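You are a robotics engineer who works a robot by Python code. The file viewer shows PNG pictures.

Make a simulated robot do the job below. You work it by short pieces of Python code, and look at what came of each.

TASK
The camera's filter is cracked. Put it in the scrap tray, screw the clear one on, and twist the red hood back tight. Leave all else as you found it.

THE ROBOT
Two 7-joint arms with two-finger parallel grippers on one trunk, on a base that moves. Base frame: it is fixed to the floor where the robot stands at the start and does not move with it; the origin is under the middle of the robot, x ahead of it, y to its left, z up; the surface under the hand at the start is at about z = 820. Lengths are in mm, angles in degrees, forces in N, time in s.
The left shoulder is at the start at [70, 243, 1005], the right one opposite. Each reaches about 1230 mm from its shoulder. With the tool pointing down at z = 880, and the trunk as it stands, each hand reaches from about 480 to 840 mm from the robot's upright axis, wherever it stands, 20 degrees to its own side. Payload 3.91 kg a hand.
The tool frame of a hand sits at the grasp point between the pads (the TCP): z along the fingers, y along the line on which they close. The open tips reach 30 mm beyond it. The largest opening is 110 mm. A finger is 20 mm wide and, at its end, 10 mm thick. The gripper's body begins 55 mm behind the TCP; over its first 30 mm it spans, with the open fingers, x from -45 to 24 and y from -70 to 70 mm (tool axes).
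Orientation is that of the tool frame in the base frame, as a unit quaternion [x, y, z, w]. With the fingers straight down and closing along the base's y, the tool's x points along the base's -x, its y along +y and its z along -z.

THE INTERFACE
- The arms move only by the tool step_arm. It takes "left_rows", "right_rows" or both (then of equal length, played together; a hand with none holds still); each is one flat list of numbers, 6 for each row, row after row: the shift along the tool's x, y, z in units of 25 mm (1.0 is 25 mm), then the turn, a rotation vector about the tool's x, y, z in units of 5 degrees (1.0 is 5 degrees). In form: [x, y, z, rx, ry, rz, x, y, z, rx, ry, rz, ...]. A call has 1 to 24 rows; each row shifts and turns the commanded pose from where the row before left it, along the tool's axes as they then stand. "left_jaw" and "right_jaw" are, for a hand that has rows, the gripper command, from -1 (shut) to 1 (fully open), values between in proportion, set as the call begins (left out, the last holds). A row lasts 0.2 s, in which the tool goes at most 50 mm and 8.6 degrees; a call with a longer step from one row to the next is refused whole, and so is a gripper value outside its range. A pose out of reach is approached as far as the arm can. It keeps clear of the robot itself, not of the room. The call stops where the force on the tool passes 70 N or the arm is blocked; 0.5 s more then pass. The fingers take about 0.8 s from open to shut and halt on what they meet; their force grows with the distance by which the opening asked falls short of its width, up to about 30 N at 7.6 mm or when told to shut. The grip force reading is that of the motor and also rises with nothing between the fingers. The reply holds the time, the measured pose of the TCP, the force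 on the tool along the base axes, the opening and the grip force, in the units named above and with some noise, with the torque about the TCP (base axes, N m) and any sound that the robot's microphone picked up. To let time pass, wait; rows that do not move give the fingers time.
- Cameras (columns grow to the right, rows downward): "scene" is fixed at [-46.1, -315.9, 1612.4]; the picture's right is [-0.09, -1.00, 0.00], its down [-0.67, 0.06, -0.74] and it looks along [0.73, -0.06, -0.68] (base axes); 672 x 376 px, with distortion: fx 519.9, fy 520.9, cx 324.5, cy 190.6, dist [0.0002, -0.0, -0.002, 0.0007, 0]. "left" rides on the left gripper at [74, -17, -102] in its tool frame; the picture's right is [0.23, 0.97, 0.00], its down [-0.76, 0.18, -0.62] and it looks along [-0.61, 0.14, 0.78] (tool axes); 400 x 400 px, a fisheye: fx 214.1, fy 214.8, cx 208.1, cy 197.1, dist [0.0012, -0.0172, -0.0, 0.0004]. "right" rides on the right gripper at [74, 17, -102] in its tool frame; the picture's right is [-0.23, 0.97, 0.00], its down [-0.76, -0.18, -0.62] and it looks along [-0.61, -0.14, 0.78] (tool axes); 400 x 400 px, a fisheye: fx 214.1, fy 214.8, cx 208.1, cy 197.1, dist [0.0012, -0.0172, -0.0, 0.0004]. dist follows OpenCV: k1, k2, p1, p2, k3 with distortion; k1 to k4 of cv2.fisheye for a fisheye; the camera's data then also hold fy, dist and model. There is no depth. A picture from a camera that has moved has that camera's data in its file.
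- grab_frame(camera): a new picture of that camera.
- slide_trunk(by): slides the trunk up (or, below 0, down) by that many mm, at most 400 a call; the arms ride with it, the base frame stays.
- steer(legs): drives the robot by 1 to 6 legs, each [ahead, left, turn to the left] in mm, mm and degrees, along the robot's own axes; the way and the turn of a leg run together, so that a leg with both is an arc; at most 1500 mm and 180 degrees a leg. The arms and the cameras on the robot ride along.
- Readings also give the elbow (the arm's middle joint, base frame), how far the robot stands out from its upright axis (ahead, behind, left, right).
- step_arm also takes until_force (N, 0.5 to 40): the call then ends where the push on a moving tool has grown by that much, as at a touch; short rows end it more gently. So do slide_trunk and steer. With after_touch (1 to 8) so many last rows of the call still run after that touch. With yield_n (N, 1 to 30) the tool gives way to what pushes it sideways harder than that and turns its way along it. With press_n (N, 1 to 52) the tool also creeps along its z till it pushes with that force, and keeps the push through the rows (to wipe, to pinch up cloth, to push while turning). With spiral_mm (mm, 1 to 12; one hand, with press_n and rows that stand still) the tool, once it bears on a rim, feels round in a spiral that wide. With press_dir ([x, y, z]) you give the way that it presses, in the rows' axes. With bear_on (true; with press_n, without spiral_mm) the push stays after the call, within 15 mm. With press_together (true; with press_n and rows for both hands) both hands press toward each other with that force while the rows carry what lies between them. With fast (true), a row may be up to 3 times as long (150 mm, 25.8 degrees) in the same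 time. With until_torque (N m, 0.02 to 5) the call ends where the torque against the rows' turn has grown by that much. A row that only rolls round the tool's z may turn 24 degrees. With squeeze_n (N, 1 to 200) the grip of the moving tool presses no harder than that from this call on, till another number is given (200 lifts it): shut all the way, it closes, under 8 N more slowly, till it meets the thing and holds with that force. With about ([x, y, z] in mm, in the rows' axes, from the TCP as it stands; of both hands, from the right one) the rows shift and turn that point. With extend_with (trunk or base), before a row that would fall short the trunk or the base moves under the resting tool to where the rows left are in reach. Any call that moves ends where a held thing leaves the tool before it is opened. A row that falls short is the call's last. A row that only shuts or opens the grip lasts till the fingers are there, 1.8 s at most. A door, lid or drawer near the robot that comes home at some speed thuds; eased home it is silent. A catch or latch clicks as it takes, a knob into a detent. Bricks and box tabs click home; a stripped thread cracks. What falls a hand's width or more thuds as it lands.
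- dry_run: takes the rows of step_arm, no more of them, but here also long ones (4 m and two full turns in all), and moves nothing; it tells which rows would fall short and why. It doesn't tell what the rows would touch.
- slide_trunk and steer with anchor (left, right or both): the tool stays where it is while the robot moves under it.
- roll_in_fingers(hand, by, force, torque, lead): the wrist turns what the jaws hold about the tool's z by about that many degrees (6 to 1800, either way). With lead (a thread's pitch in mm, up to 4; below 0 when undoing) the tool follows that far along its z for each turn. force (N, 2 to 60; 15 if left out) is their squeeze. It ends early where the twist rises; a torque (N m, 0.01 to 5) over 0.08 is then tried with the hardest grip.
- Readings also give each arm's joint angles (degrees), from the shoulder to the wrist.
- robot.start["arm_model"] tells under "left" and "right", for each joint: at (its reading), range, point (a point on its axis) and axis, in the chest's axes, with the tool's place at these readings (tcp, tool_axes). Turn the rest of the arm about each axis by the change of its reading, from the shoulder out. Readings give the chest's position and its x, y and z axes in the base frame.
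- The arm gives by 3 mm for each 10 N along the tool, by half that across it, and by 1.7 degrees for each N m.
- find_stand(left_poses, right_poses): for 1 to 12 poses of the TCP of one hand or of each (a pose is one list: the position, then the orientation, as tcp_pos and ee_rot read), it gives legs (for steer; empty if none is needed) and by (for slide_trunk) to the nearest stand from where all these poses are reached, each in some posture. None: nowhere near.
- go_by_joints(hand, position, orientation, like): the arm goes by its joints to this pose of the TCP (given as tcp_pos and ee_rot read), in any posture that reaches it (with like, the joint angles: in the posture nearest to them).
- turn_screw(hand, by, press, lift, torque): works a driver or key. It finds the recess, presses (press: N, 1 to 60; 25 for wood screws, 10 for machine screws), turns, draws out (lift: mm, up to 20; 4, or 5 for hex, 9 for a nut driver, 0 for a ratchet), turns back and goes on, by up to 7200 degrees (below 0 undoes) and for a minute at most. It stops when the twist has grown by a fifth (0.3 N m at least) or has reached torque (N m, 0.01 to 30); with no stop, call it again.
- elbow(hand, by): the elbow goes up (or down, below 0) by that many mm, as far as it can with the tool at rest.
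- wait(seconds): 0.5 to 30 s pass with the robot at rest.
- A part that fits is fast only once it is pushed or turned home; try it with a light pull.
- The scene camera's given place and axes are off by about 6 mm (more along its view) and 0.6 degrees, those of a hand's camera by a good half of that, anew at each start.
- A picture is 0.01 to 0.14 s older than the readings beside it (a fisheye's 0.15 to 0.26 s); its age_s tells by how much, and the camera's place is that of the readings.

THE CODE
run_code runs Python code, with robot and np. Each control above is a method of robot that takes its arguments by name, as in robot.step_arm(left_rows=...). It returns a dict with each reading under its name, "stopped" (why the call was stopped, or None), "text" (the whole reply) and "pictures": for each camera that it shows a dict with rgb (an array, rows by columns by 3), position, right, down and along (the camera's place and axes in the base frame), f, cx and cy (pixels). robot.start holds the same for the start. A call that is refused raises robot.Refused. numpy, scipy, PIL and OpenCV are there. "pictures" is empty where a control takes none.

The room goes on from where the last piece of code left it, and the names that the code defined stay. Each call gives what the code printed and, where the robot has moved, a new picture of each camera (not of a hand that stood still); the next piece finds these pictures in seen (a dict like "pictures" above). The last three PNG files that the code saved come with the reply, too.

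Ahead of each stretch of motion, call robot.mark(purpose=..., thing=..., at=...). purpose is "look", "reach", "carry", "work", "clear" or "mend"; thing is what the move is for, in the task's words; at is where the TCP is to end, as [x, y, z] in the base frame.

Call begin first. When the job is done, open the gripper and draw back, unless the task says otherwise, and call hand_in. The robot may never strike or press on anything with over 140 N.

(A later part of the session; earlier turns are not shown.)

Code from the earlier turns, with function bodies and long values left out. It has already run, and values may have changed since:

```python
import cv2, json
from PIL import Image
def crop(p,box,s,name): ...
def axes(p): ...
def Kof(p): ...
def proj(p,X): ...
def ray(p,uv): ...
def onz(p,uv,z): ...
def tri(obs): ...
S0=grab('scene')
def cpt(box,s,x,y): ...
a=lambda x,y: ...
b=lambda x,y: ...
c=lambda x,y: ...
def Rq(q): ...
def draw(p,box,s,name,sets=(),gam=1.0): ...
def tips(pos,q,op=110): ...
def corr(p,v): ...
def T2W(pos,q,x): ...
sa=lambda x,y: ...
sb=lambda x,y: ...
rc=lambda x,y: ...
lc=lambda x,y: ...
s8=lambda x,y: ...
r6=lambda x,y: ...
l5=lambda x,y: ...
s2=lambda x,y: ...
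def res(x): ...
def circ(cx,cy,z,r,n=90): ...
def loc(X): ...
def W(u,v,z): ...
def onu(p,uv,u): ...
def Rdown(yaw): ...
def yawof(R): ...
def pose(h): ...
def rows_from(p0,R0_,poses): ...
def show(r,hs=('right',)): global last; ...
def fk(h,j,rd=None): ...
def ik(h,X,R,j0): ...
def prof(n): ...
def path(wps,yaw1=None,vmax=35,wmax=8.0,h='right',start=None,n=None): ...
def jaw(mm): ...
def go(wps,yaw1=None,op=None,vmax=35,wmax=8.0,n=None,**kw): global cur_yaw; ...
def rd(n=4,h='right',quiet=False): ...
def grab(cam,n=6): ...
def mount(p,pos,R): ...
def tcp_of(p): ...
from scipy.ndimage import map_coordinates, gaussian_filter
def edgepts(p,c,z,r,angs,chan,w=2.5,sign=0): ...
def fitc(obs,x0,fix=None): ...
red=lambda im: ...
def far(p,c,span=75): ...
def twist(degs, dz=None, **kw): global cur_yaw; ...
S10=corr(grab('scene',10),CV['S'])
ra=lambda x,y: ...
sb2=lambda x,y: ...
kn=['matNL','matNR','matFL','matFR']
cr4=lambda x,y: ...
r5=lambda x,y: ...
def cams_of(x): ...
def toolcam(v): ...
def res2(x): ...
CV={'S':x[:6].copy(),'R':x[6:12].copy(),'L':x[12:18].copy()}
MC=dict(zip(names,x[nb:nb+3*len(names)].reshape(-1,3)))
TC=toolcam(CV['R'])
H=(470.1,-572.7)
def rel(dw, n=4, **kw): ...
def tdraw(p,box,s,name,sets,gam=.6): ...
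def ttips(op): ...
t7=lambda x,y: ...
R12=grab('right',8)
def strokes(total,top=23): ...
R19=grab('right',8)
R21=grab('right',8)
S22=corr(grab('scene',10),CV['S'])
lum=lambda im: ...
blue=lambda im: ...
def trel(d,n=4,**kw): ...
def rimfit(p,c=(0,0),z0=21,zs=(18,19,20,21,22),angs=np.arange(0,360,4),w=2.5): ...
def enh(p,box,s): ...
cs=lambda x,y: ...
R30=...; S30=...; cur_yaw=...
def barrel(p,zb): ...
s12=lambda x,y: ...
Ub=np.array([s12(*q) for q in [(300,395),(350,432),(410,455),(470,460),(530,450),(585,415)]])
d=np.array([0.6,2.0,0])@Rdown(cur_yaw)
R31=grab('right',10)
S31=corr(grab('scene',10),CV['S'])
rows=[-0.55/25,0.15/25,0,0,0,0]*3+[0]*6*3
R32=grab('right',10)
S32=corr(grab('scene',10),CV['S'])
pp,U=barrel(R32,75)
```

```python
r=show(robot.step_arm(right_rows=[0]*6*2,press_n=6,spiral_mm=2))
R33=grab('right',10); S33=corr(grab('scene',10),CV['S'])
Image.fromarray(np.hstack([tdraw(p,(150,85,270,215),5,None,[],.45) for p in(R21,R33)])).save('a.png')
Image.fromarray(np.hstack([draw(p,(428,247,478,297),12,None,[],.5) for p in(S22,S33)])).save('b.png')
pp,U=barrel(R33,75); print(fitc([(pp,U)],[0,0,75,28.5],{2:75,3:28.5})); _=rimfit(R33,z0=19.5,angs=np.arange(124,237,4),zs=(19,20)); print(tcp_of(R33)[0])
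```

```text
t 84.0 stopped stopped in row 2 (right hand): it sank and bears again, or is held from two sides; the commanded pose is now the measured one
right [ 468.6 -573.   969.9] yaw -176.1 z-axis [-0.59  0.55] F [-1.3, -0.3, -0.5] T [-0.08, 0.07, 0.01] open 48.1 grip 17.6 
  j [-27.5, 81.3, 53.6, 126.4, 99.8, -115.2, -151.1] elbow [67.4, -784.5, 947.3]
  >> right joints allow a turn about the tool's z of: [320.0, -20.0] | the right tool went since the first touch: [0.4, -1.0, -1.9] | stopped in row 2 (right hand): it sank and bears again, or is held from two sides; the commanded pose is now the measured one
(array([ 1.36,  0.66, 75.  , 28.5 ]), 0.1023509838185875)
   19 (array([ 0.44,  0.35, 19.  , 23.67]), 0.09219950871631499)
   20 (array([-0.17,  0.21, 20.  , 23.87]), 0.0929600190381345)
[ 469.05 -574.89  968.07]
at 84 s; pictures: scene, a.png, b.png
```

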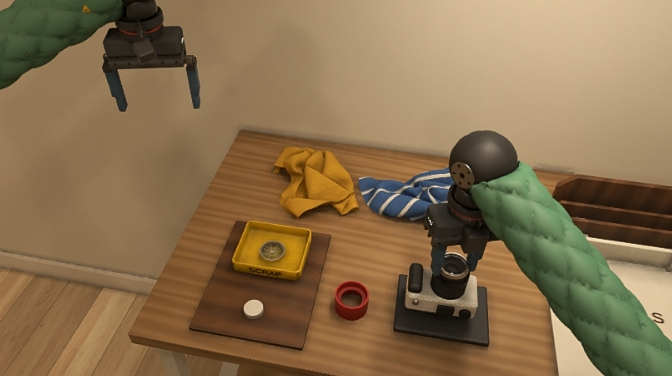

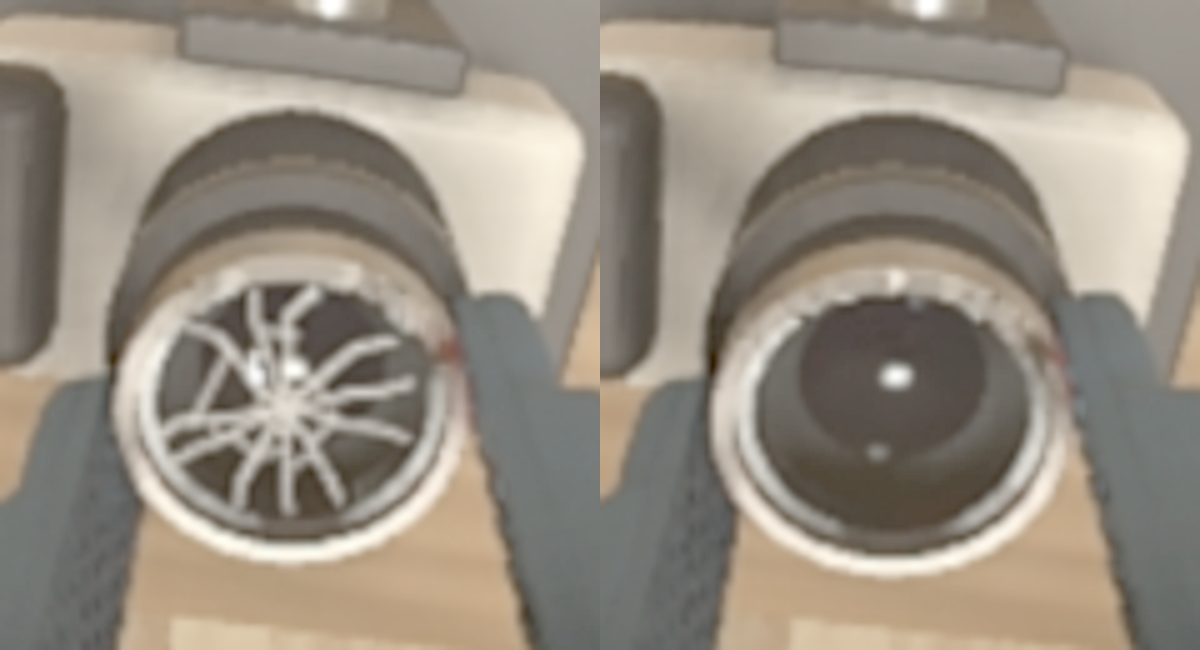

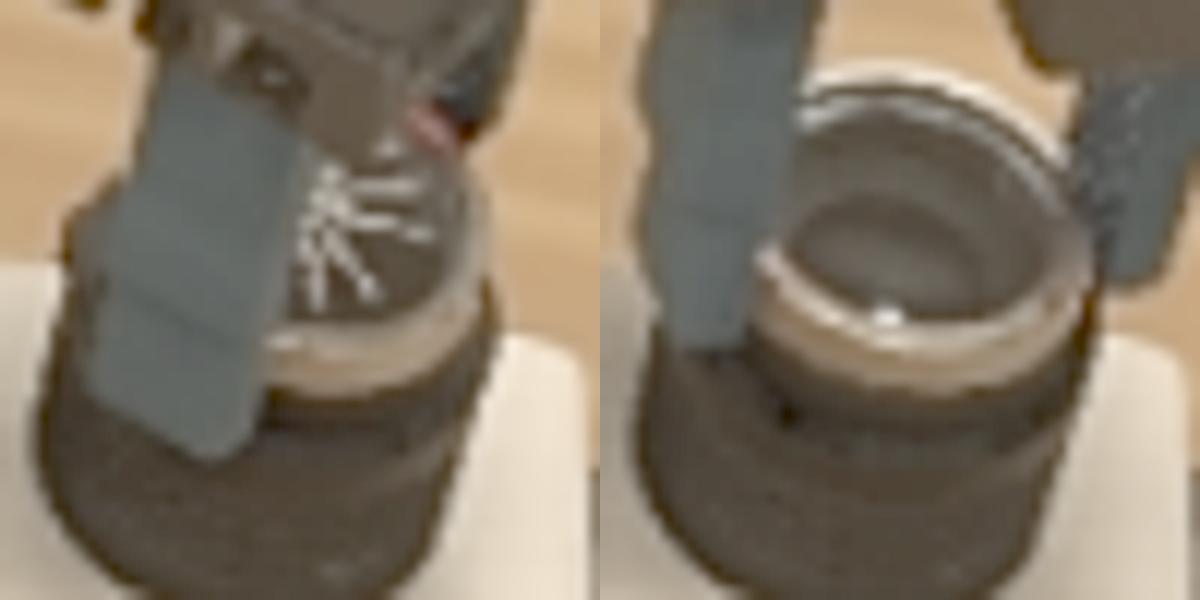

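```python
print('tilt from camera data',np.round(tcp_of(R33)[1][:2,2]*57.3,2),np.round(tcp_of(R21)[1][:2,2]*57.3,2))
cur_yaw=184.
r=twist([3,6,9,12,15,18,20,20,20,17,13,7],until_torque=0.2,press_n=3)
R34=grab('right',10); S34=corr(grab('scene',10),CV['S'])
Image.fromarray(np.hstack([tdraw(p,(150,85,270,215),5,None,[],.45) for p in(R19,R34)])).save('a.png')
Image.fromarray(np.hstack([draw(p,(428,247,478,297),12,None,[],.5) for p in(S33,S34)])).save('b.png')
pp,U=barrel(R34,75); print(fitc([(pp,U)],[0,0,75,28.5],{2:75,3:28.5})); _=rimfit(R34,z0=20.5,angs=np.arange(124,237,4),zs=(20,21)); print(tcp_of(R34)[0],cur_yaw)
```

```text
tilt from camera data [-0.59  0.45] [-0.17  0.05]
t 84.9 stopped stopped in row 2 (right hand): the torque grew by the amount asked; the commanded pose is now the measured one
right [ 468.9 -572.8  970.2] yaw -177.7 z-axis [-0.58  0.33] F [-1.0, 0.6, 0.5] T [-0.03, 0.04, -0.24] open 47.9 grip 17.2 
  j [-27.2, 81.4, 53.2, 126.4, 99.8, -115.3, -149.4] elbow [67.4, -781.0, 947.3]
  >> right joints allow a turn about the tool's z of: [320.0, -20.0] | stopped in row 2 (right hand): the torque grew by the amount asked; the commanded pose is now the measured one
(array([ 1.28,  0.66, 75.  , 28.5 ]), 0.08467088168759583)
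   20 (array([-0.26,  0.28, 20.  , 23.81]), 0.10151338344627688)
   21 (array([-0.86,  0.13, 21.  , 24.  ]), 0.10234371682250674)
[ 469.99 -574.17  969.26] 182.28977225017678
at 85 s; pictures: scene, a.png, b.png
```

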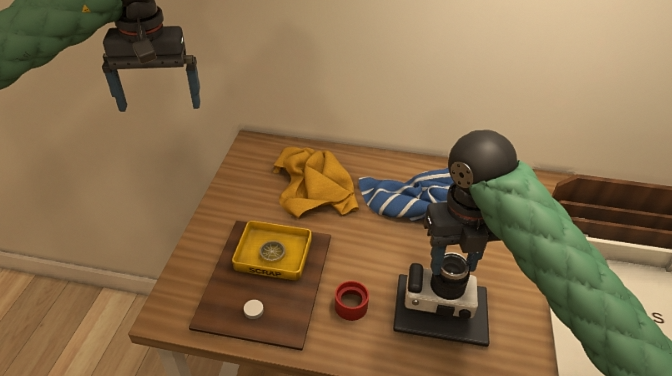

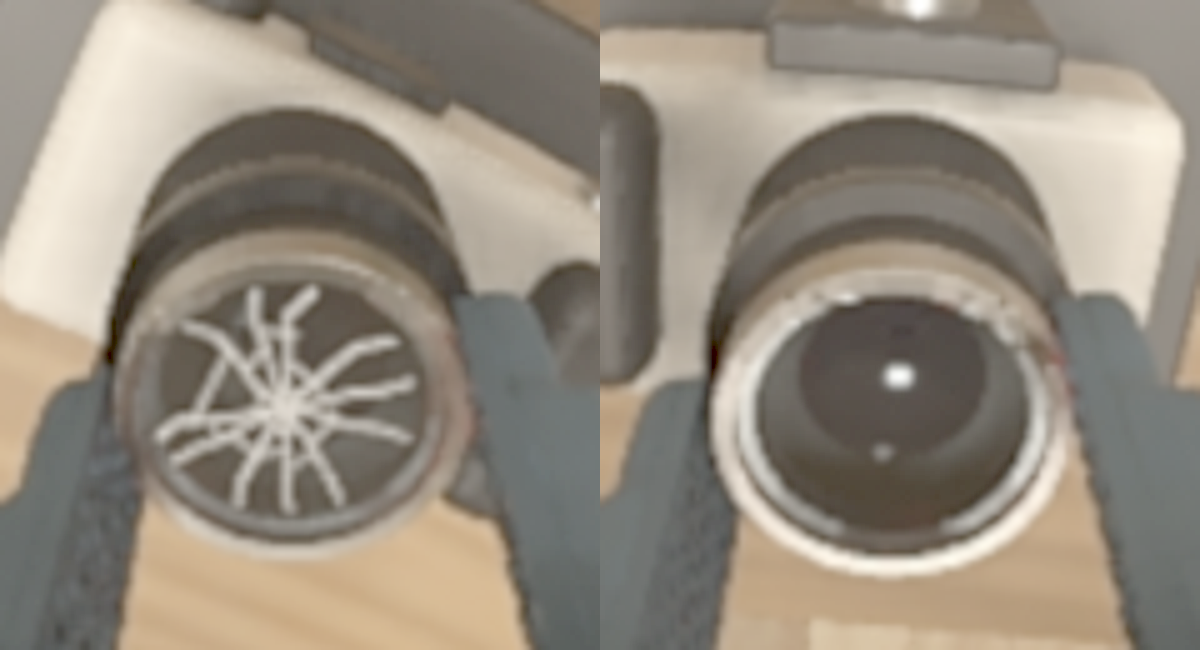

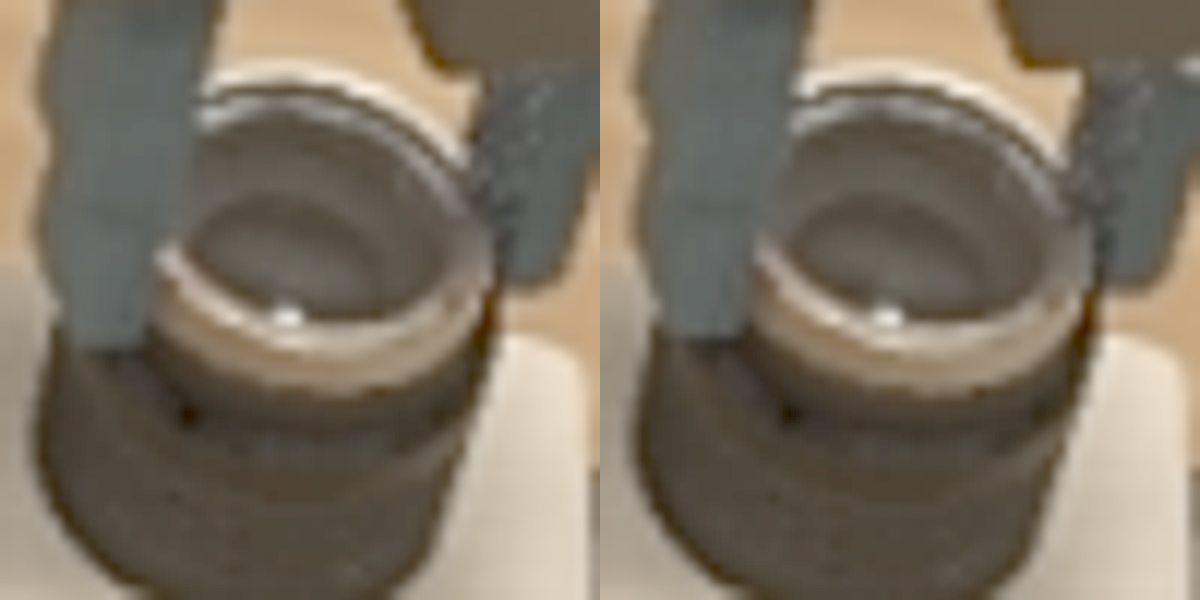

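```python
S34=corr(grab('scene',24),CV['S']); R34=grab('right',24)
Image.fromarray(np.hstack([draw(p,(432,247,474,287),15,None,[],.6) for p in(S32,S34)])).save('a.png')
Image.fromarray(np.hstack([tdraw(p,(168,122,250,206),8,None,[],.55) for p in(R32,R34)])).save('b.png')
Image.fromarray(np.hstack([draw(p,(432,247,474,287),15,None,[],.6) for p in(S22,S10)])).save('c.png')
```

```text
at 85 s; pictures: a.png, b.png, c.png
```

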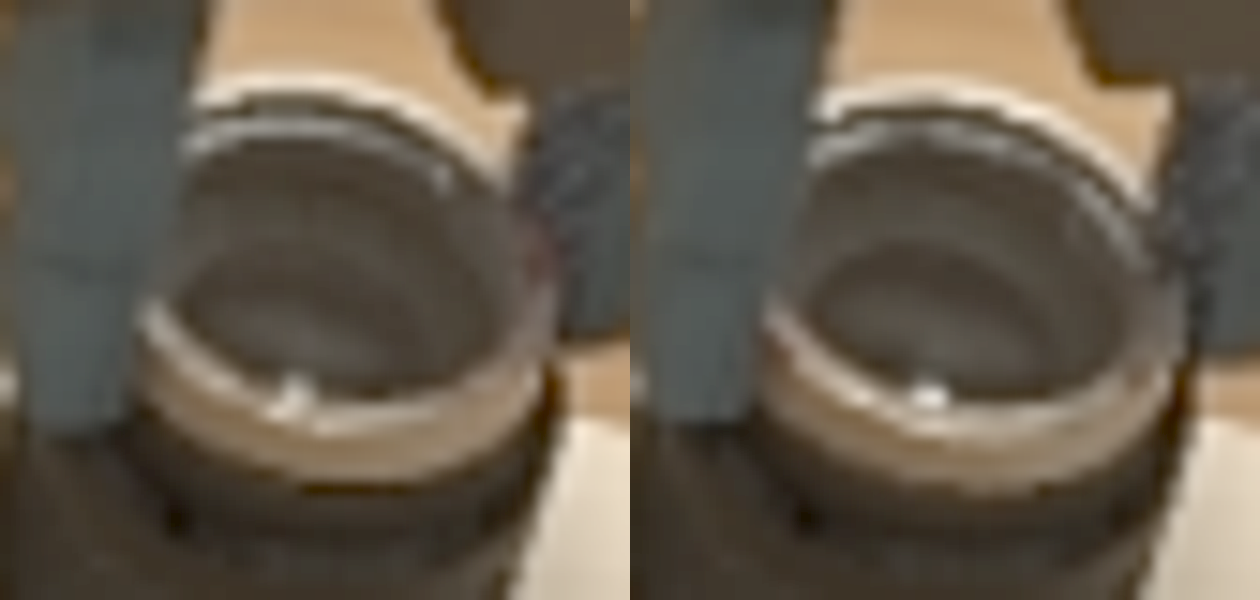

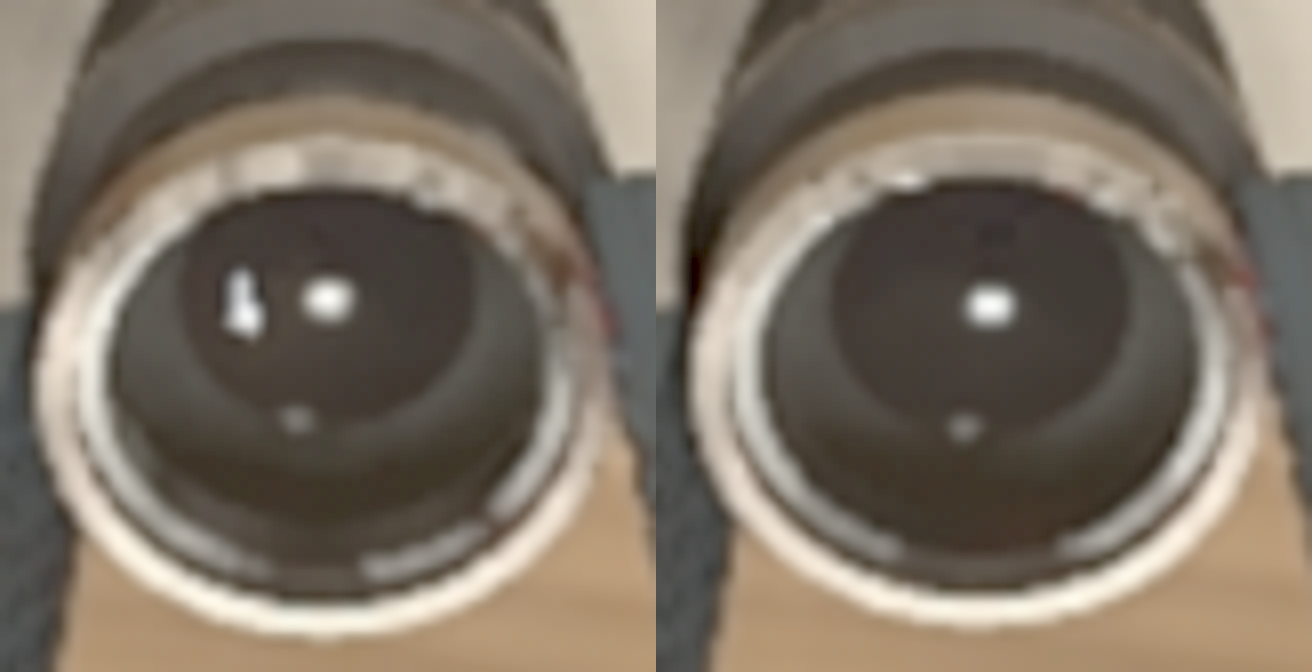

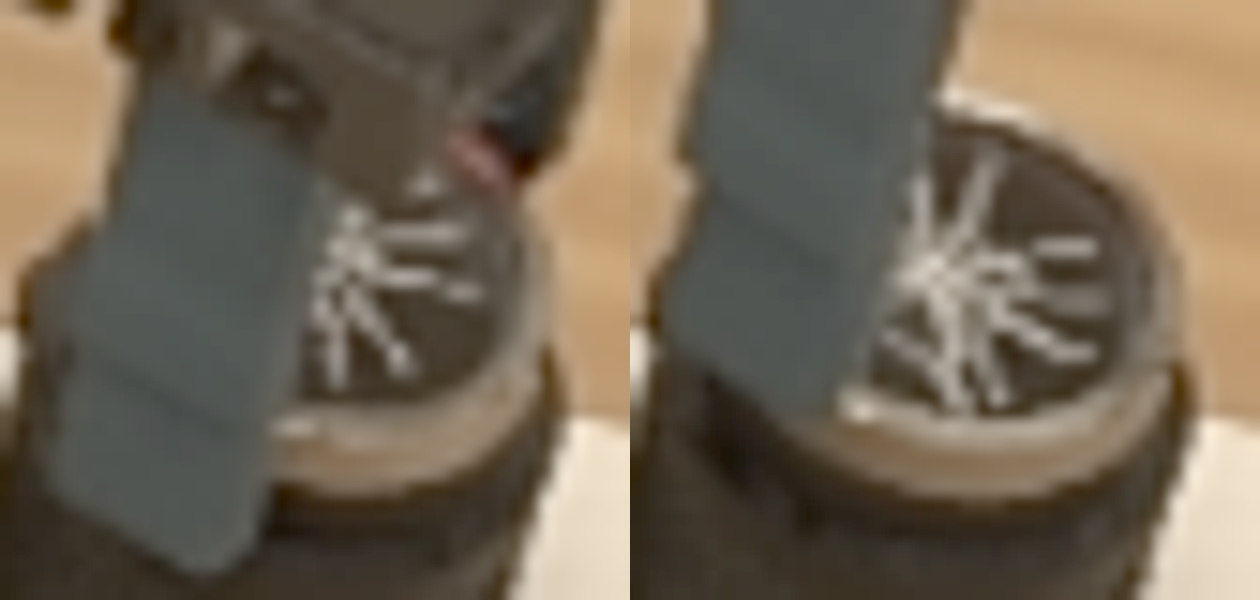

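```python
def zedge(p,c,angs,r=24.4,z0=938,w=5,sign=1):
    im=gaussian_filter(lum(p['rgb'].astype(float)),0.4); zz=np.linspace(z0-w,z0+w,101); out=[]
    for a_ in np.radians(angs):
        vs=[]
        for da in np.radians([-5,-2.5,0,2.5,5]):
            U=proj(p,np.c_[np.full(101,c[0]+r*np.cos(a_+da)),np.full(101,c[1]+r*np.sin(a_+da)),zz]); vs.append(map_coordinates(im,[U[:,1],U[:,0]],order=3))
        v=np.mean(vs,0); g=np.clip(np.gradient(v)*sign,0,None)**3; out.append((g*zz).sum()/g.sum())
    return np.round(out,1)
angs=np.arange(105,216,15); print('ang',angs)
for nm in('S10','S11','S22','S31','S32','S33','S34'): print(nm,zedge(globals()[nm],H,angs))
angs=np.arange(-45,31,15); print('far rim inner edge',angs)
for nm in('S10','S31','S32','S33','S34'): print(nm,zedge(globals()[nm],H,angs,r=22,z0=948,w=5))
# hand camera: gap between ring's lower edge and the neck's foot
angs=np.arange(-50,51,12.5)
for nm in('R12','R16','R21','R22','R31','R32','R34'):
    pp=dict(TC,rgb=globals()[nm]['rgb']); a_=zedge(pp,(0,0),angs,z0=30.5,w=4.5,sign=-1); b_=zedge(pp,(0,0),angs,z0=40,w=5,sign=1); print(nm,a_,np.round(b_-a_,1))
```

```text
ang [105 120 135 150 165 180 195 210]
S10 [937.5 938.7 939.1 939.3 939.1 939.3 939.3 938.8]
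S11 [937.1 939.6 941.7 937.8 937.2 937.1 936.4 935.5]
code52:8: RuntimeWarning: invalid value encountered in scalar divide
  v=np.mean(vs,0); g=np.clip(np.gradient(v)*sign,0,None)**3; out.append((g*zz).sum()/g.sum())
S22 [941.5 942.9   nan 938.4 939.1 937.8 937.9 936.6]
S31 [934.  941.9 942.1 942.2 942.2 942.2 942.  941.9]
S32 [934.9 941.  940.7 940.9 940.2 940.1 939.1 938.1]
S33 [936.4 938.7 939.4 939.3 939.5 938.1 938.2 936.7]
S34 [936.5 938.7 939.4 939.4 939.5 938.2 938.1 936.8]
far rim inner edge [-45 -30 -15   0  15  30]
S10 [947.6 947.4 947.7 948.5 951.7 943.5]
S31 [950.4 950.4 948.5 948.6 950.4 952. ]
S32 [949.  948.7 948.7 948.5 947.8 949. ]
S33 [947.8 947.5 947.1 946.6 946.8 947.9]
S34 [947.9 947.5 947.1 946.6 946.6 948. ]
R12 [32.5 28.8 29.8 30.  30.  29.8 30.1 30.5 30.5] [11.6 11.2  9.   8.5  8.6  9.   9.   8.6  9.3]
R16 [27.8 29.8 32.1 32.1 32.4 32.2 32.5 32.9 33.2] [15.7 12.   9.6  9.6  9.6  9.2  9.5  9.7  9.5]
R21 [27.7 28.  32.9 32.8 32.6 32.5 32.9 33.3 33.4] [16.4 14.7  9.8 10.1 10.2 10.5 10.2  9.9  9.8]
R22 [32.  29.5 31.1 31.4 31.5 31.9 32.1 32.5 32.8] [12.9 14.1 10.2 10.1 10.2  9.6 10.  10.4 10.1]
R31 [27.7 26.4 26.9 26.8 27.1 27.5 27.5 27.5 28.1] [12.7 11.   8.7  8.9  8.9  9.   9.6 10.4 10.5]
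R32 [29.8 27.  26.8 26.7 27.  27.6 27.4 27.6 29.5] [11.7 13.  14.1 14.6 14.5 13.7 14.8 15.3 14. ]
R34 [30.3 28.6 28.6 28.4 28.5 28.5 28.8 28.9 29.3] [13.4 11.4 10.9 10.7 10.8 10.5 10.7 11.  10.9]
at 85 s; pictures: none, as the robot has not moved
```

```python
robot.mark(purpose='mend',thing='clear filter',at=[H[0],H[1],972])
r=show(robot.step_arm(right_rows=[0]*6,right_jaw=jaw(57)))
R35=grab('right',8); S35=corr(grab('scene',10),CV['S'])
print('tilt',np.round(tcp_of(R35)[1][:2,2]*57.3,2),tcp_of(R35)[0])
print(zedge(S35,H,np.arange(105,216,15)))
pp=dict(TC,rgb=R35['rgb']); a_=zedge(pp,(0,0),angs,z0=30.5,w=4.5,sign=-1); b_=zedge(pp,(0,0),angs,z0=40,w=5,sign=1); print(a_,np.round(b_-a_,1))
Image.fromarray(np.hstack([draw(p,(432,247,474,287),15,None,[],.6) for p in(S34,S35)])).save('a.png')
Image.fromarray(np.hstack([tdraw(p,(158,112,260,206),6,None,[],.55) for p in(R34,R35)])).save('b.png')
```

```text
t 85.4 stopped None
right [ 470.7 -572.9  969.7] yaw -177.3 z-axis [-0.7   0.44] F [0.9, -0.2, 0.3] T [-0.01, -0.02, 0.0] open 56.9 grip 0.0 
  j [-27.2, 81.4, 53.2, 126.4, 99.7, -115.3, -149.8] elbow [67.4, -781.0, 947.3]
  >> right joints allow a turn about the tool's z of: [320.0, -20.0]
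tilt [-0.79  0.36] [ 470.98 -574.41  966.72]
[940.5 938.9 939.3 939.3 939.5 938.2 938.2 936.8]
[28.9 28.2 27.9 27.7 28.1 27.9 28.3 28.7 28.8] [13.2 11.2 10.8 11.1 10.7 10.9 10.8 10.6 10.7]
at 85 s; pictures: scene, right, a.png, b.png
```

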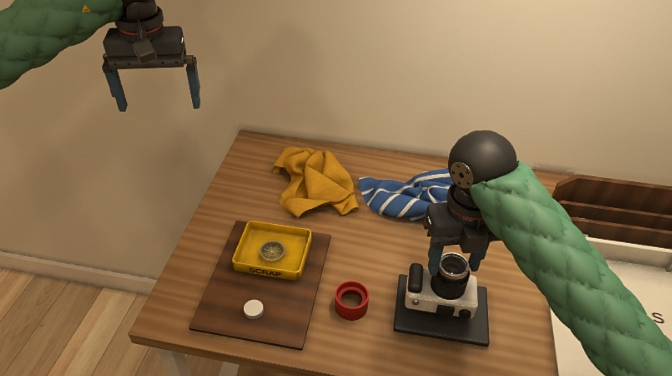

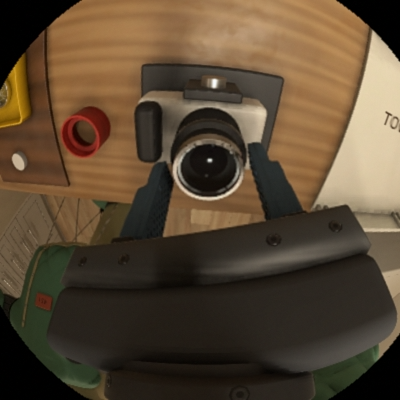

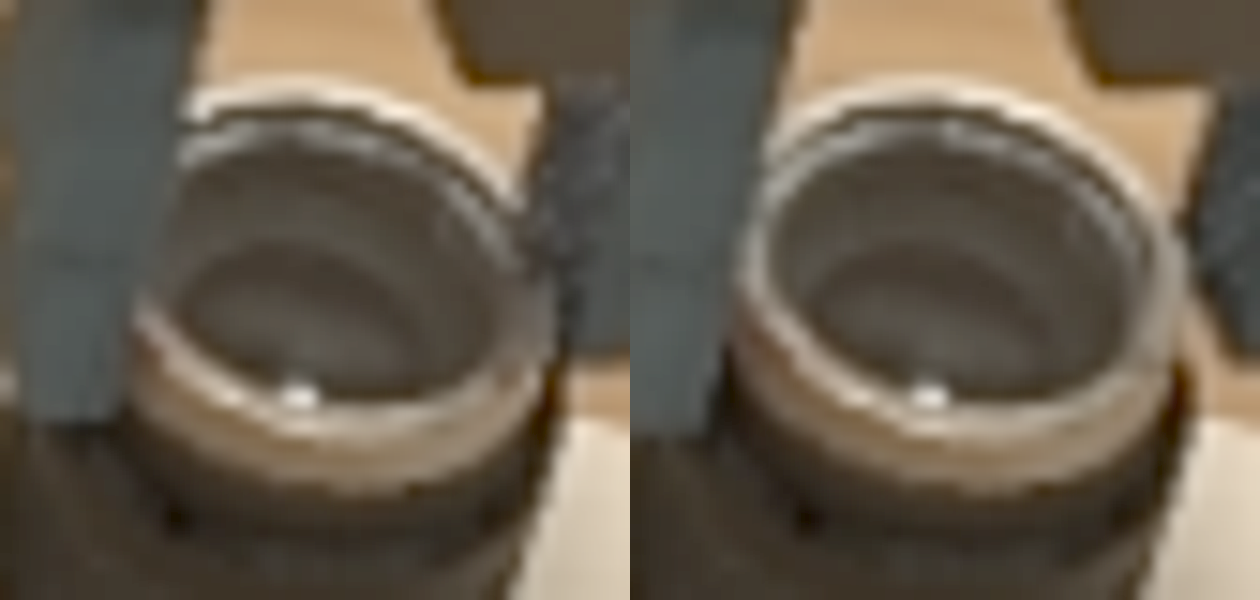

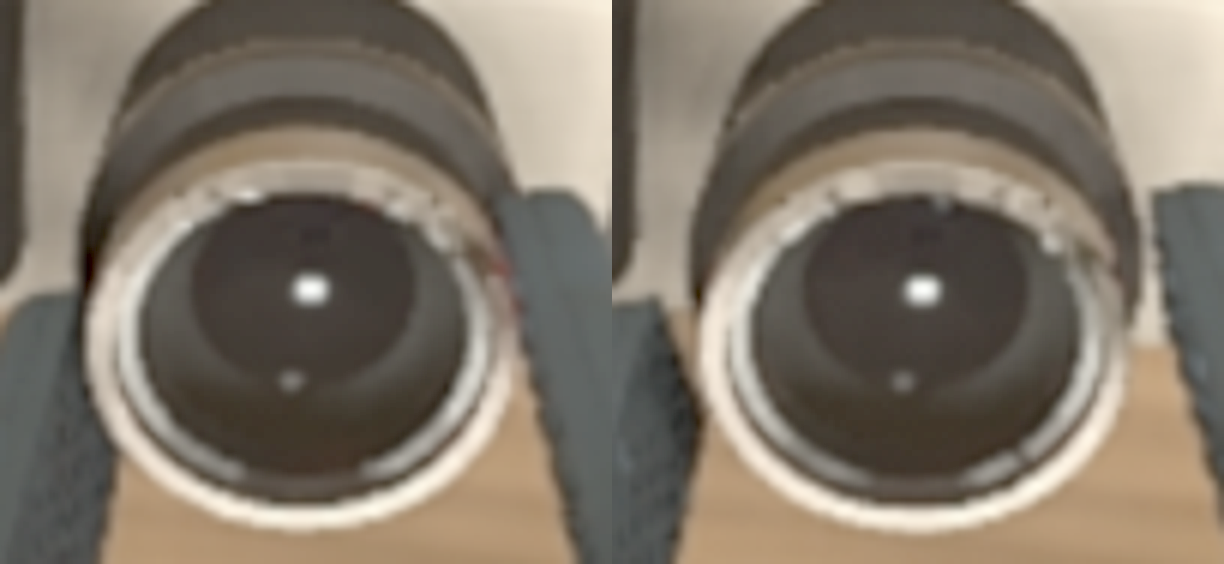

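```python
Rn=Rdown(182.6); zt=np.array([-0.66,0.42,-57.3]); zt/=np.linalg.norm(zt)
rv=np.degrees(np.cross(zt,[0,0,-1]))@Rn
rows=[-0.3/25,0,-1.6/25,rv[0]/10,rv[1]/10,0]*2+[0]*6
r=show(robot.step_arm(right_rows=[float(v) for v in rows])); cur_yaw=182.6
R36=grab('right',10)
print('tilt',np.round(tcp_of(R36)[1][:2,2]*57.3,2),tcp_of(R36)[0])
for nm in('R21','R36'):
    p=globals()[nm]; pp=dict(TC,rgb=p['rgb']); print(nm,zedge(pp,(0,0),angs,z0=31.5,w=4.5,sign=-1)); pp,U=barrel(p,78.5); print(fitc([(pp,U)],[0,0,78.5,28.5],{2:78.5,3:28.5})); _=rimfit(p,z0=23,angs=np.arange(124,237,4),zs=(23,))
Image.fromarray(np.hstack([tdraw(p,(158,102,260,206),6,None,[],.55) for p in(R21,R36)])).save('b.png')
```

```text
t 86.2 stopped None
right [ 470.1 -573.6  973. ] yaw -177.1 z-axis [ 0.12 -0.11] F [0.1, 0.1, -0.1] T [-0.01, -0.01, 0.01] open 56.9 grip 0.1 
  j [-26.9, 81.2, 53.6, 126.7, 99.2, -115.5, -149.9] elbow [65.9, -780.9, 945.4]
  >> right joints allow a turn about the tool's z of: [320.0, -20.0]
tilt [ 0.15 -0.15] [ 469.53 -573.26  971.17]
R21 [28.6 31.  33.  32.9 32.7 32.5 33.  33.4 33.6]
(array([ 1.04,  0.36, 78.5 , 28.5 ]), 0.11773400453585242)
   23 (array([ 0.08,  0.12, 23.  , 23.99]), 0.14235907635736483)
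R36 [28.9 34.2 33.5 33.2 32.8 32.2 32.2 32.1 31.4]
(array([ 1.07, -0.45, 78.5 , 28.5 ]), 0.10563008111511937)
   23 (array([-0.24, -0.67, 23.  , 23.9 ]), 0.1156612227922762)
at 86 s; pictures: scene, right, b.png
```

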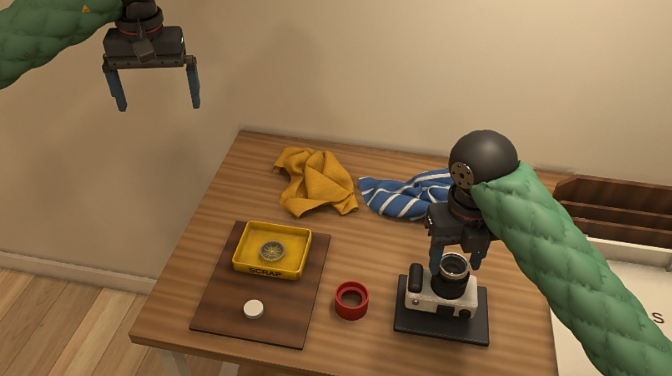

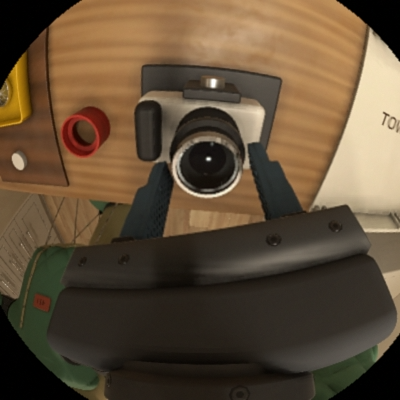

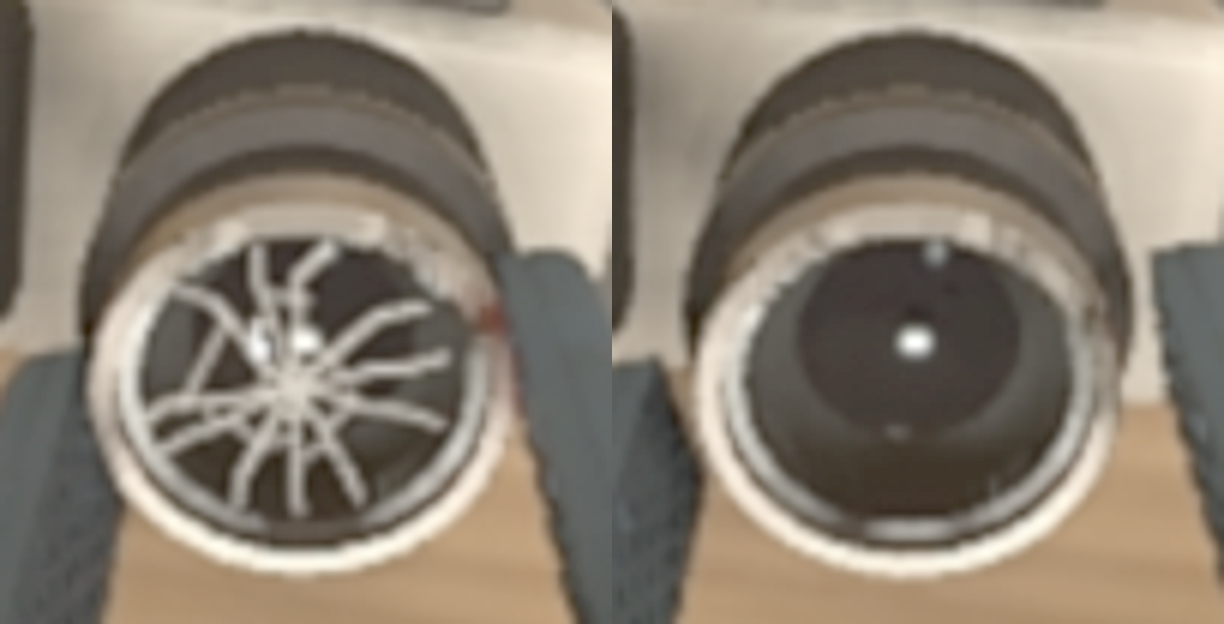

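```python
robot.mark(purpose='work',thing='clear filter',at=[H[0],H[1],970])
r=show(robot.step_arm(right_rows=[0,-0.7/25,0,0,0,0]+[0]*6*4,right_jaw=-1,squeeze_n=18))
r=twist([3,6,9,12,15,18,20,20,20,17,13,7],until_torque=0.2,press_n=3)
R37=grab('right',10); S37=corr(grab('scene',10),CV['S'])
def gap(p,z0=31.5):
    pp=dict(TC,rgb=p['rgb']); aa=np.arange(-25,26,12.5); a_=zedge(pp,(0,0),aa,z0=z0,w=4.5,sign=-1); b_=zedge(pp,(0,0),aa,z0=a_.mean()+10,w=5,sign=1); return a_.mean().round(1),(b_-a_).mean().round(2)
print(gap(R36),gap(R37),gap(R12),gap(R19),cur_yaw); print(zedge(S37,H,np.arange(105,216,15)))
Image.fromarray(np.hstack([tdraw(p,(158,102,260,206),6,None,[],.55) for p in(R19,R37)])).save('b.png')
```

```text
t 88.0 stopped None
right [ 468.9 -571.8  970.8] yaw -177.4 z-axis [ 0.23 -0.11] F [4.0, -0.2, 0.4] T [-0.17, -0.07, -0.02] open 47.4 grip 16.8 
  j [-26.9, 81.2, 53.5, 126.9, 99.0, -115.4, -149.8] elbow [65.9, -780.9, 945.4]
  >> right joints allow a turn about the tool's z of: [320.0, -20.0]
t 91.0 stopped None
right [ 470.2 -572.7  971.8] yaw 22.8 z-axis [0.45 0.09] F [7.6, -1.6, 2.0] T [-0.02, -0.18, 0.02] open 47.4 grip 16.6 
  j [-23.2, 80.6, 50.4, 126.9, 98.8, -115.9, 10.2] elbow [65.8, -780.8, 938.6]
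  >> right joints allow a turn about the tool's z of: [160.0, -180.0]
(np.float64(32.8), np.float64(10.64)) (np.float64(32.0), np.float64(11.1)) (np.float64(29.9), np.float64(8.82)) (np.float64(32.9), np.float64(11.54)) 22.599999999999994
[933.5 938.8 937.1 938.5 938.6 937.5 937.8 936.6]
at 91 s; pictures: scene, right, b.png
```

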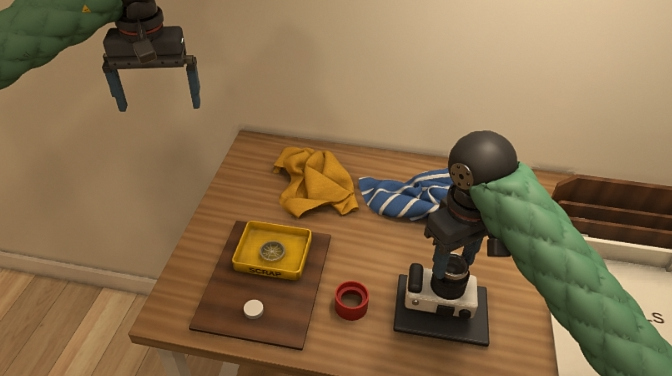

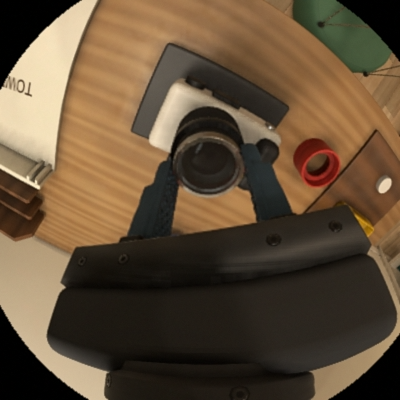

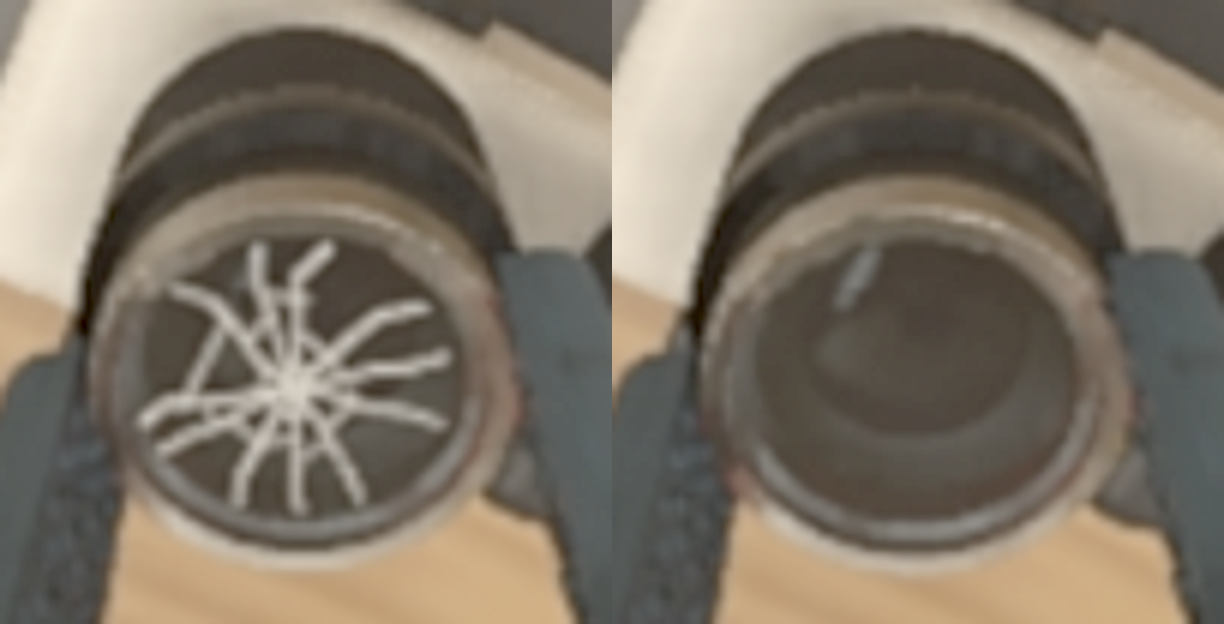

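```python
def twist2(degs,dw=(0,0,0),**kw):
    global cur_yaw
    d=np.array(dw,float)@Rdown(cur_yaw); rows=[]
    for i,a_ in enumerate(degs): rows+=(list(d/25) if i==0 else [0,0,0])+[0,0,a_/5]
    r=show(robot.step_arm(right_rows=[float(v) for v in rows],**kw))
    exp=cur_yaw-sum(degs); y=yawof(pose('right')[1]); lo,hi=min(cur_yaw,exp)-5,max(cur_yaw,exp)+5
    c=[y+360*k for k in range(-3,4) if lo<=y+360*k<=hi]
    cur_yaw=c[0] if (r['stopped'] or abs(c[0]-exp)>3) else exp
    return r
r=twist2([6,13,19,21,21,21,21,19,13,6],dw=(0.7,-0.1,0),until_torque=0.2,press_n=3)
R38=grab('right',10); S38=corr(grab('scene',10),CV['S']); print(gap(R38),cur_yaw,zedge(S38,H,np.arange(150,216,15)))
if not r['stopped']:
    r=show(robot.step_arm(right_rows=[0]*6,right_jaw=jaw(58)))
    r=twist2(strokes(-320)+[0])
    R39=grab('right',10); S39=corr(grab('scene',10),CV['S']); print(gap(R39),cur_yaw,zedge(S39,H,np.arange(120,216,15)))
    pp,U=barrel(R39,78.5); print(fitc([(pp,U)],[0,0,78.5,28.5],{2:78.5,3:28.5})); _=rimfit(R39,z0=23,angs=np.arange(124,237,4),zs=(23,))
    Image.fromarray(np.hstack([tdraw(p,(158,102,260,206),6,None,[],.55) for p in(R36,R39)])).save('b.png')
```

```text
t 94.3 stopped None
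right [ 470.4 -573.5  970.8] yaw -137.7 z-axis [ 0.15 -0.07] F [-1.2, -1.0, 3.2] T [0.0, 0.05, -0.01] open 47.4 grip 17.3 
  j [-20.8, 80.4, 48.1, 126.7, 98.6, -116.6, 170.8] elbow [71.3, -780.7, 933.2]
  >> right joints allow a turn about the tool's z of: [0.0, -340.0]
(np.float64(31.9), np.float64(9.56)) -137.4 [939.9 937.7 937.4 937.2 936.3]
t 94.8 stopped None
right [ 470.5 -573.2  971. ] yaw -137.4 z-axis [0.11 0.04] F [0.0, 0.0, -0.1] T [-0.03, -0.01, -0.02] open 57.6 grip 0.1 
  j [-23.3, 80.8, 50.2, 126.7, 98.8, -116.0, 170.3] elbow [70.3, -779.8, 941.7]
  >> right joints allow a turn about the tool's z of: [0.0, -340.0]
t 98.6 stopped None
right [ 468.4 -572.4  970.1] yaw -177.5 z-axis [-0.12  0.11] F [0.7, -0.3, 0.2] T [-0.01, 0.02, 0.04] open 57.6 grip 0.1 
  j [-23.4, 80.9, 50.4, 126.7, 99.2, -116.1, -149.5] elbow [70.3, -779.8, 941.7]
  >> right joints allow a turn about the tool's z of: [320.0, -20.0]
(np.float64(30.2), np.float64(9.56)) 182.6 [938.7 938.6 938.4 937.8 937.4 937.2 936.3]
(array([ 0.23,  0.12, 78.5 , 28.5 ]), 0.13050930428003313)
   23 (array([-0.77, -0.19, 23.  , 24.59]), 0.13181620931933796)
at 99 s; pictures: scene, right, b.png
```

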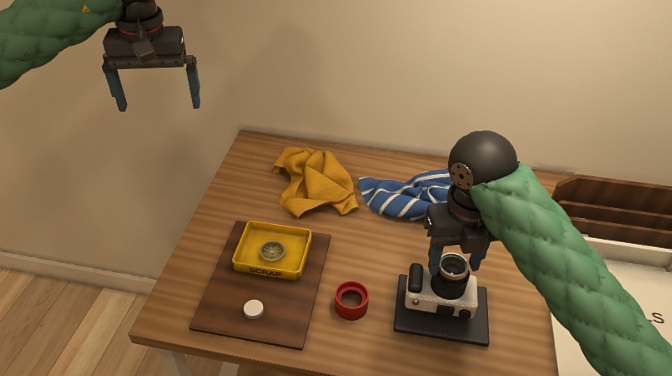

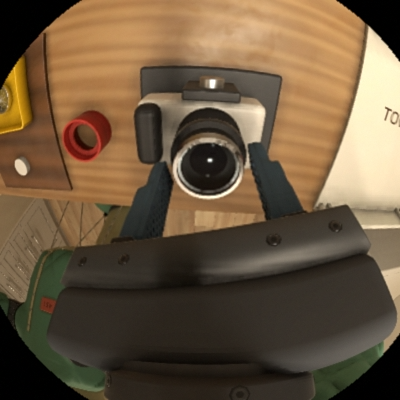

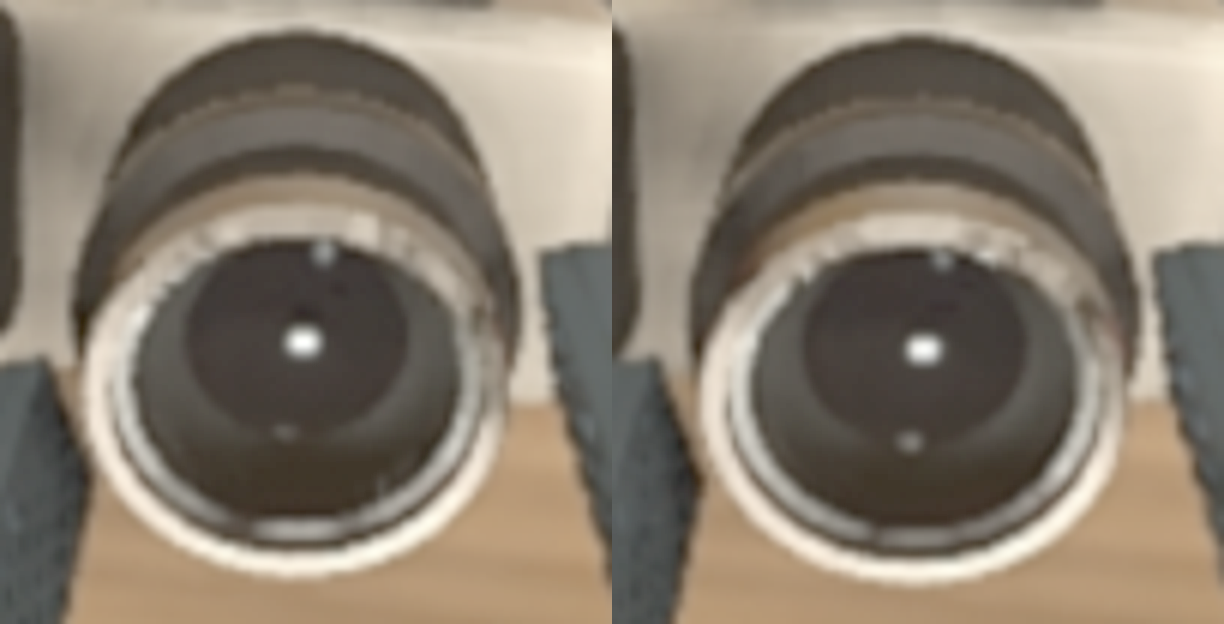

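```python
r=show(robot.step_arm(right_rows=[-0.2/25,-0.2/25,-1.6/25,0,0,0]+[0]*6*4,right_jaw=-1,squeeze_n=18))
r=twist2([5,10,15,18,20,20,20,20,20,18,16,15,14,13,12,12,12,12,12,12,10,8,6,4],until_torque=0.15,press_n=3)
R40=grab('right',10); S40=corr(grab('scene',10),CV['S']); print(gap(R40),cur_yaw,zedge(S40,H,np.arange(120,216,15)))
Image.fromarray(np.hstack([tdraw(p,(158,102,260,206),6,None,[],.55) for p in(R38,R40)])).save('b.png')
```

```text
t 99.6 stopped None
right [ 466.7 -572.9  971.9] yaw -177.4 z-axis [0.23 0.12] F [-0.4, -0.9, 0.0] T [-0.01, 0.01, -0.01] open 47.6 grip 16.2 
  j [-23.3, 80.7, 50.6, 126.7, 99.2, -116.2, -149.6] elbow [65.7, -780.5, 939.9]
  >> right joints allow a turn about the tool's z of: [320.0, -20.0]
t 105.9 stopped stopped in row 24 (right hand): the held thing left the tool; the commanded pose is now the measured one
right [ 470.9 -572.2 1057.4] yaw -141.4 z-axis [13.72  0.81] F [-1.1, -0.3, -0.1] T [0.0, -0.01, 0.02] open 30.1 grip 0.1 
  j [-11.8, 81.1, 51.4, 126.7, 99.4, -114.4, 173.8] elbow [81.7, -782.7, 943.0]
  >> right joints allow a turn about the tool's z of: [0.0, -340.0] | stopped in row 24 (right hand): the held thing left the tool; the commanded pose is now the measured one
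(np.float64(nan), np.float64(nan)) -141.37982906399066 [942.1 941.7 941.1 940.2 939.9 938.3 936.5]
at 107 s; pictures: scene, right, b.png
```

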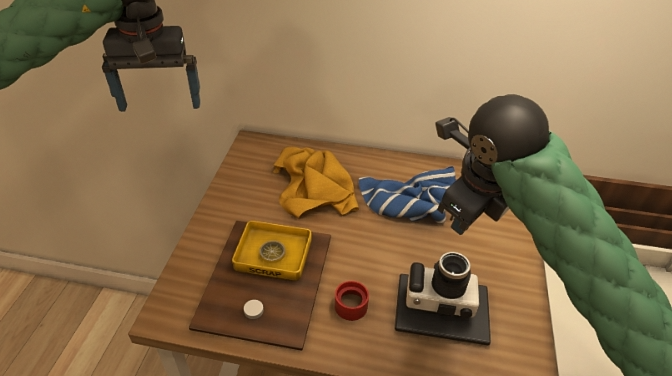

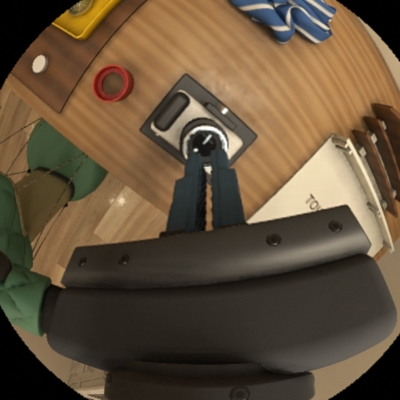

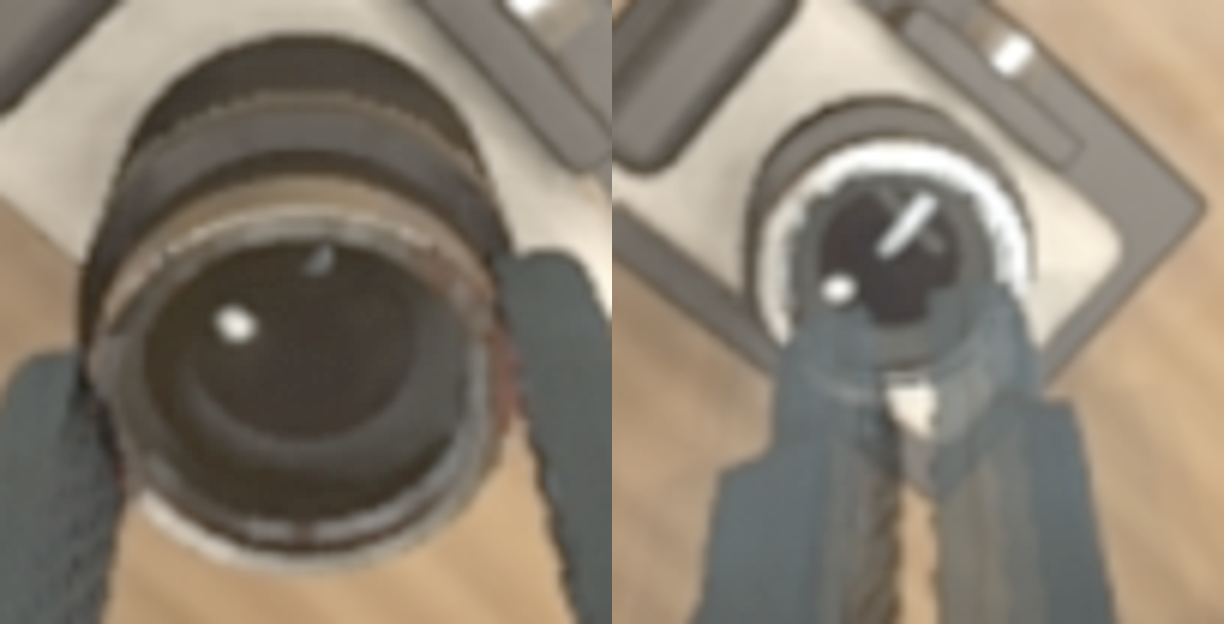

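```python
print(r['text'])
S41=corr(grab('scene',20),CV['S']); R41=grab('right',10)
S0c=corr(S0,CV['S'])
sets=[(np.array([MC[k] for k in kn]),(0,255,0)),(circ(*H,947,24.4,28),(0,255,255))]
Image.fromarray(np.hstack([draw(p,(385,240,500,355),6,None,sets,.6) for p in(S39,S41)])).save('a.png')
Image.fromarray(np.hstack([draw(p,(432,247,474,300),14,None,[],.6) for p in(S39,S41)])).save('b.png')
_=draw(corr(R41,CV['R']),(130,60,270,200),7,'c.png',sets,.7)
```

```text
t: 105.9
left_tcp_pos: [717.5, -110.4, 1138.1]
left_ee_rot: [0.0, 1.0, 0.002, -0.002]
left_force: [-0.1, 0.5, -0.3]
left_ft_torque: [0.0, -0.03, 0.0]
left_opening: 110.1
left_grip_force: 0.0
left_joint angles: [100.9, 13.1, -67.2, 88.4, -79.3, 115.0, -100.2]
left_elbow: [592.3, 330.8, 1117.1]
right_tcp_pos: [470.9, -572.2, 1057.4]
right_ee_rot: [0.935, 0.335, 0.116, 0.034]
right_force: [-1.1, -0.3, -0.1]
right_ft_torque: [0.0, -0.01, 0.02]
right_opening: 30.1
right_grip_force: 0.1
right_joint angles: [-11.8, 81.1, 51.4, 126.7, 99.4, -114.4, 173.8]
right_elbow: [81.7, -782.7, 943.0]
right joints allow a turn about the tool's z of: [0.0, -340.0]
trunk travel left (down, up): [-447.0, 493.0]
robot x, y, heading: [-0.9, -2.2, 0.1]
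stands out: [771.0, 270.0, 414.0, 873.0]
chest position: [8.8, -5.5, 1000.9]
chest axes: [[1.0, -0.0004, -0.0087], [0.0004, 1.0, 0.0055], [0.0087, -0.0055, 0.9999]]
stopped in row 24 (right hand): the held thing left the tool; the commanded pose is now the measured one
at 107 s; pictures: a.png, b.png, c.png
```

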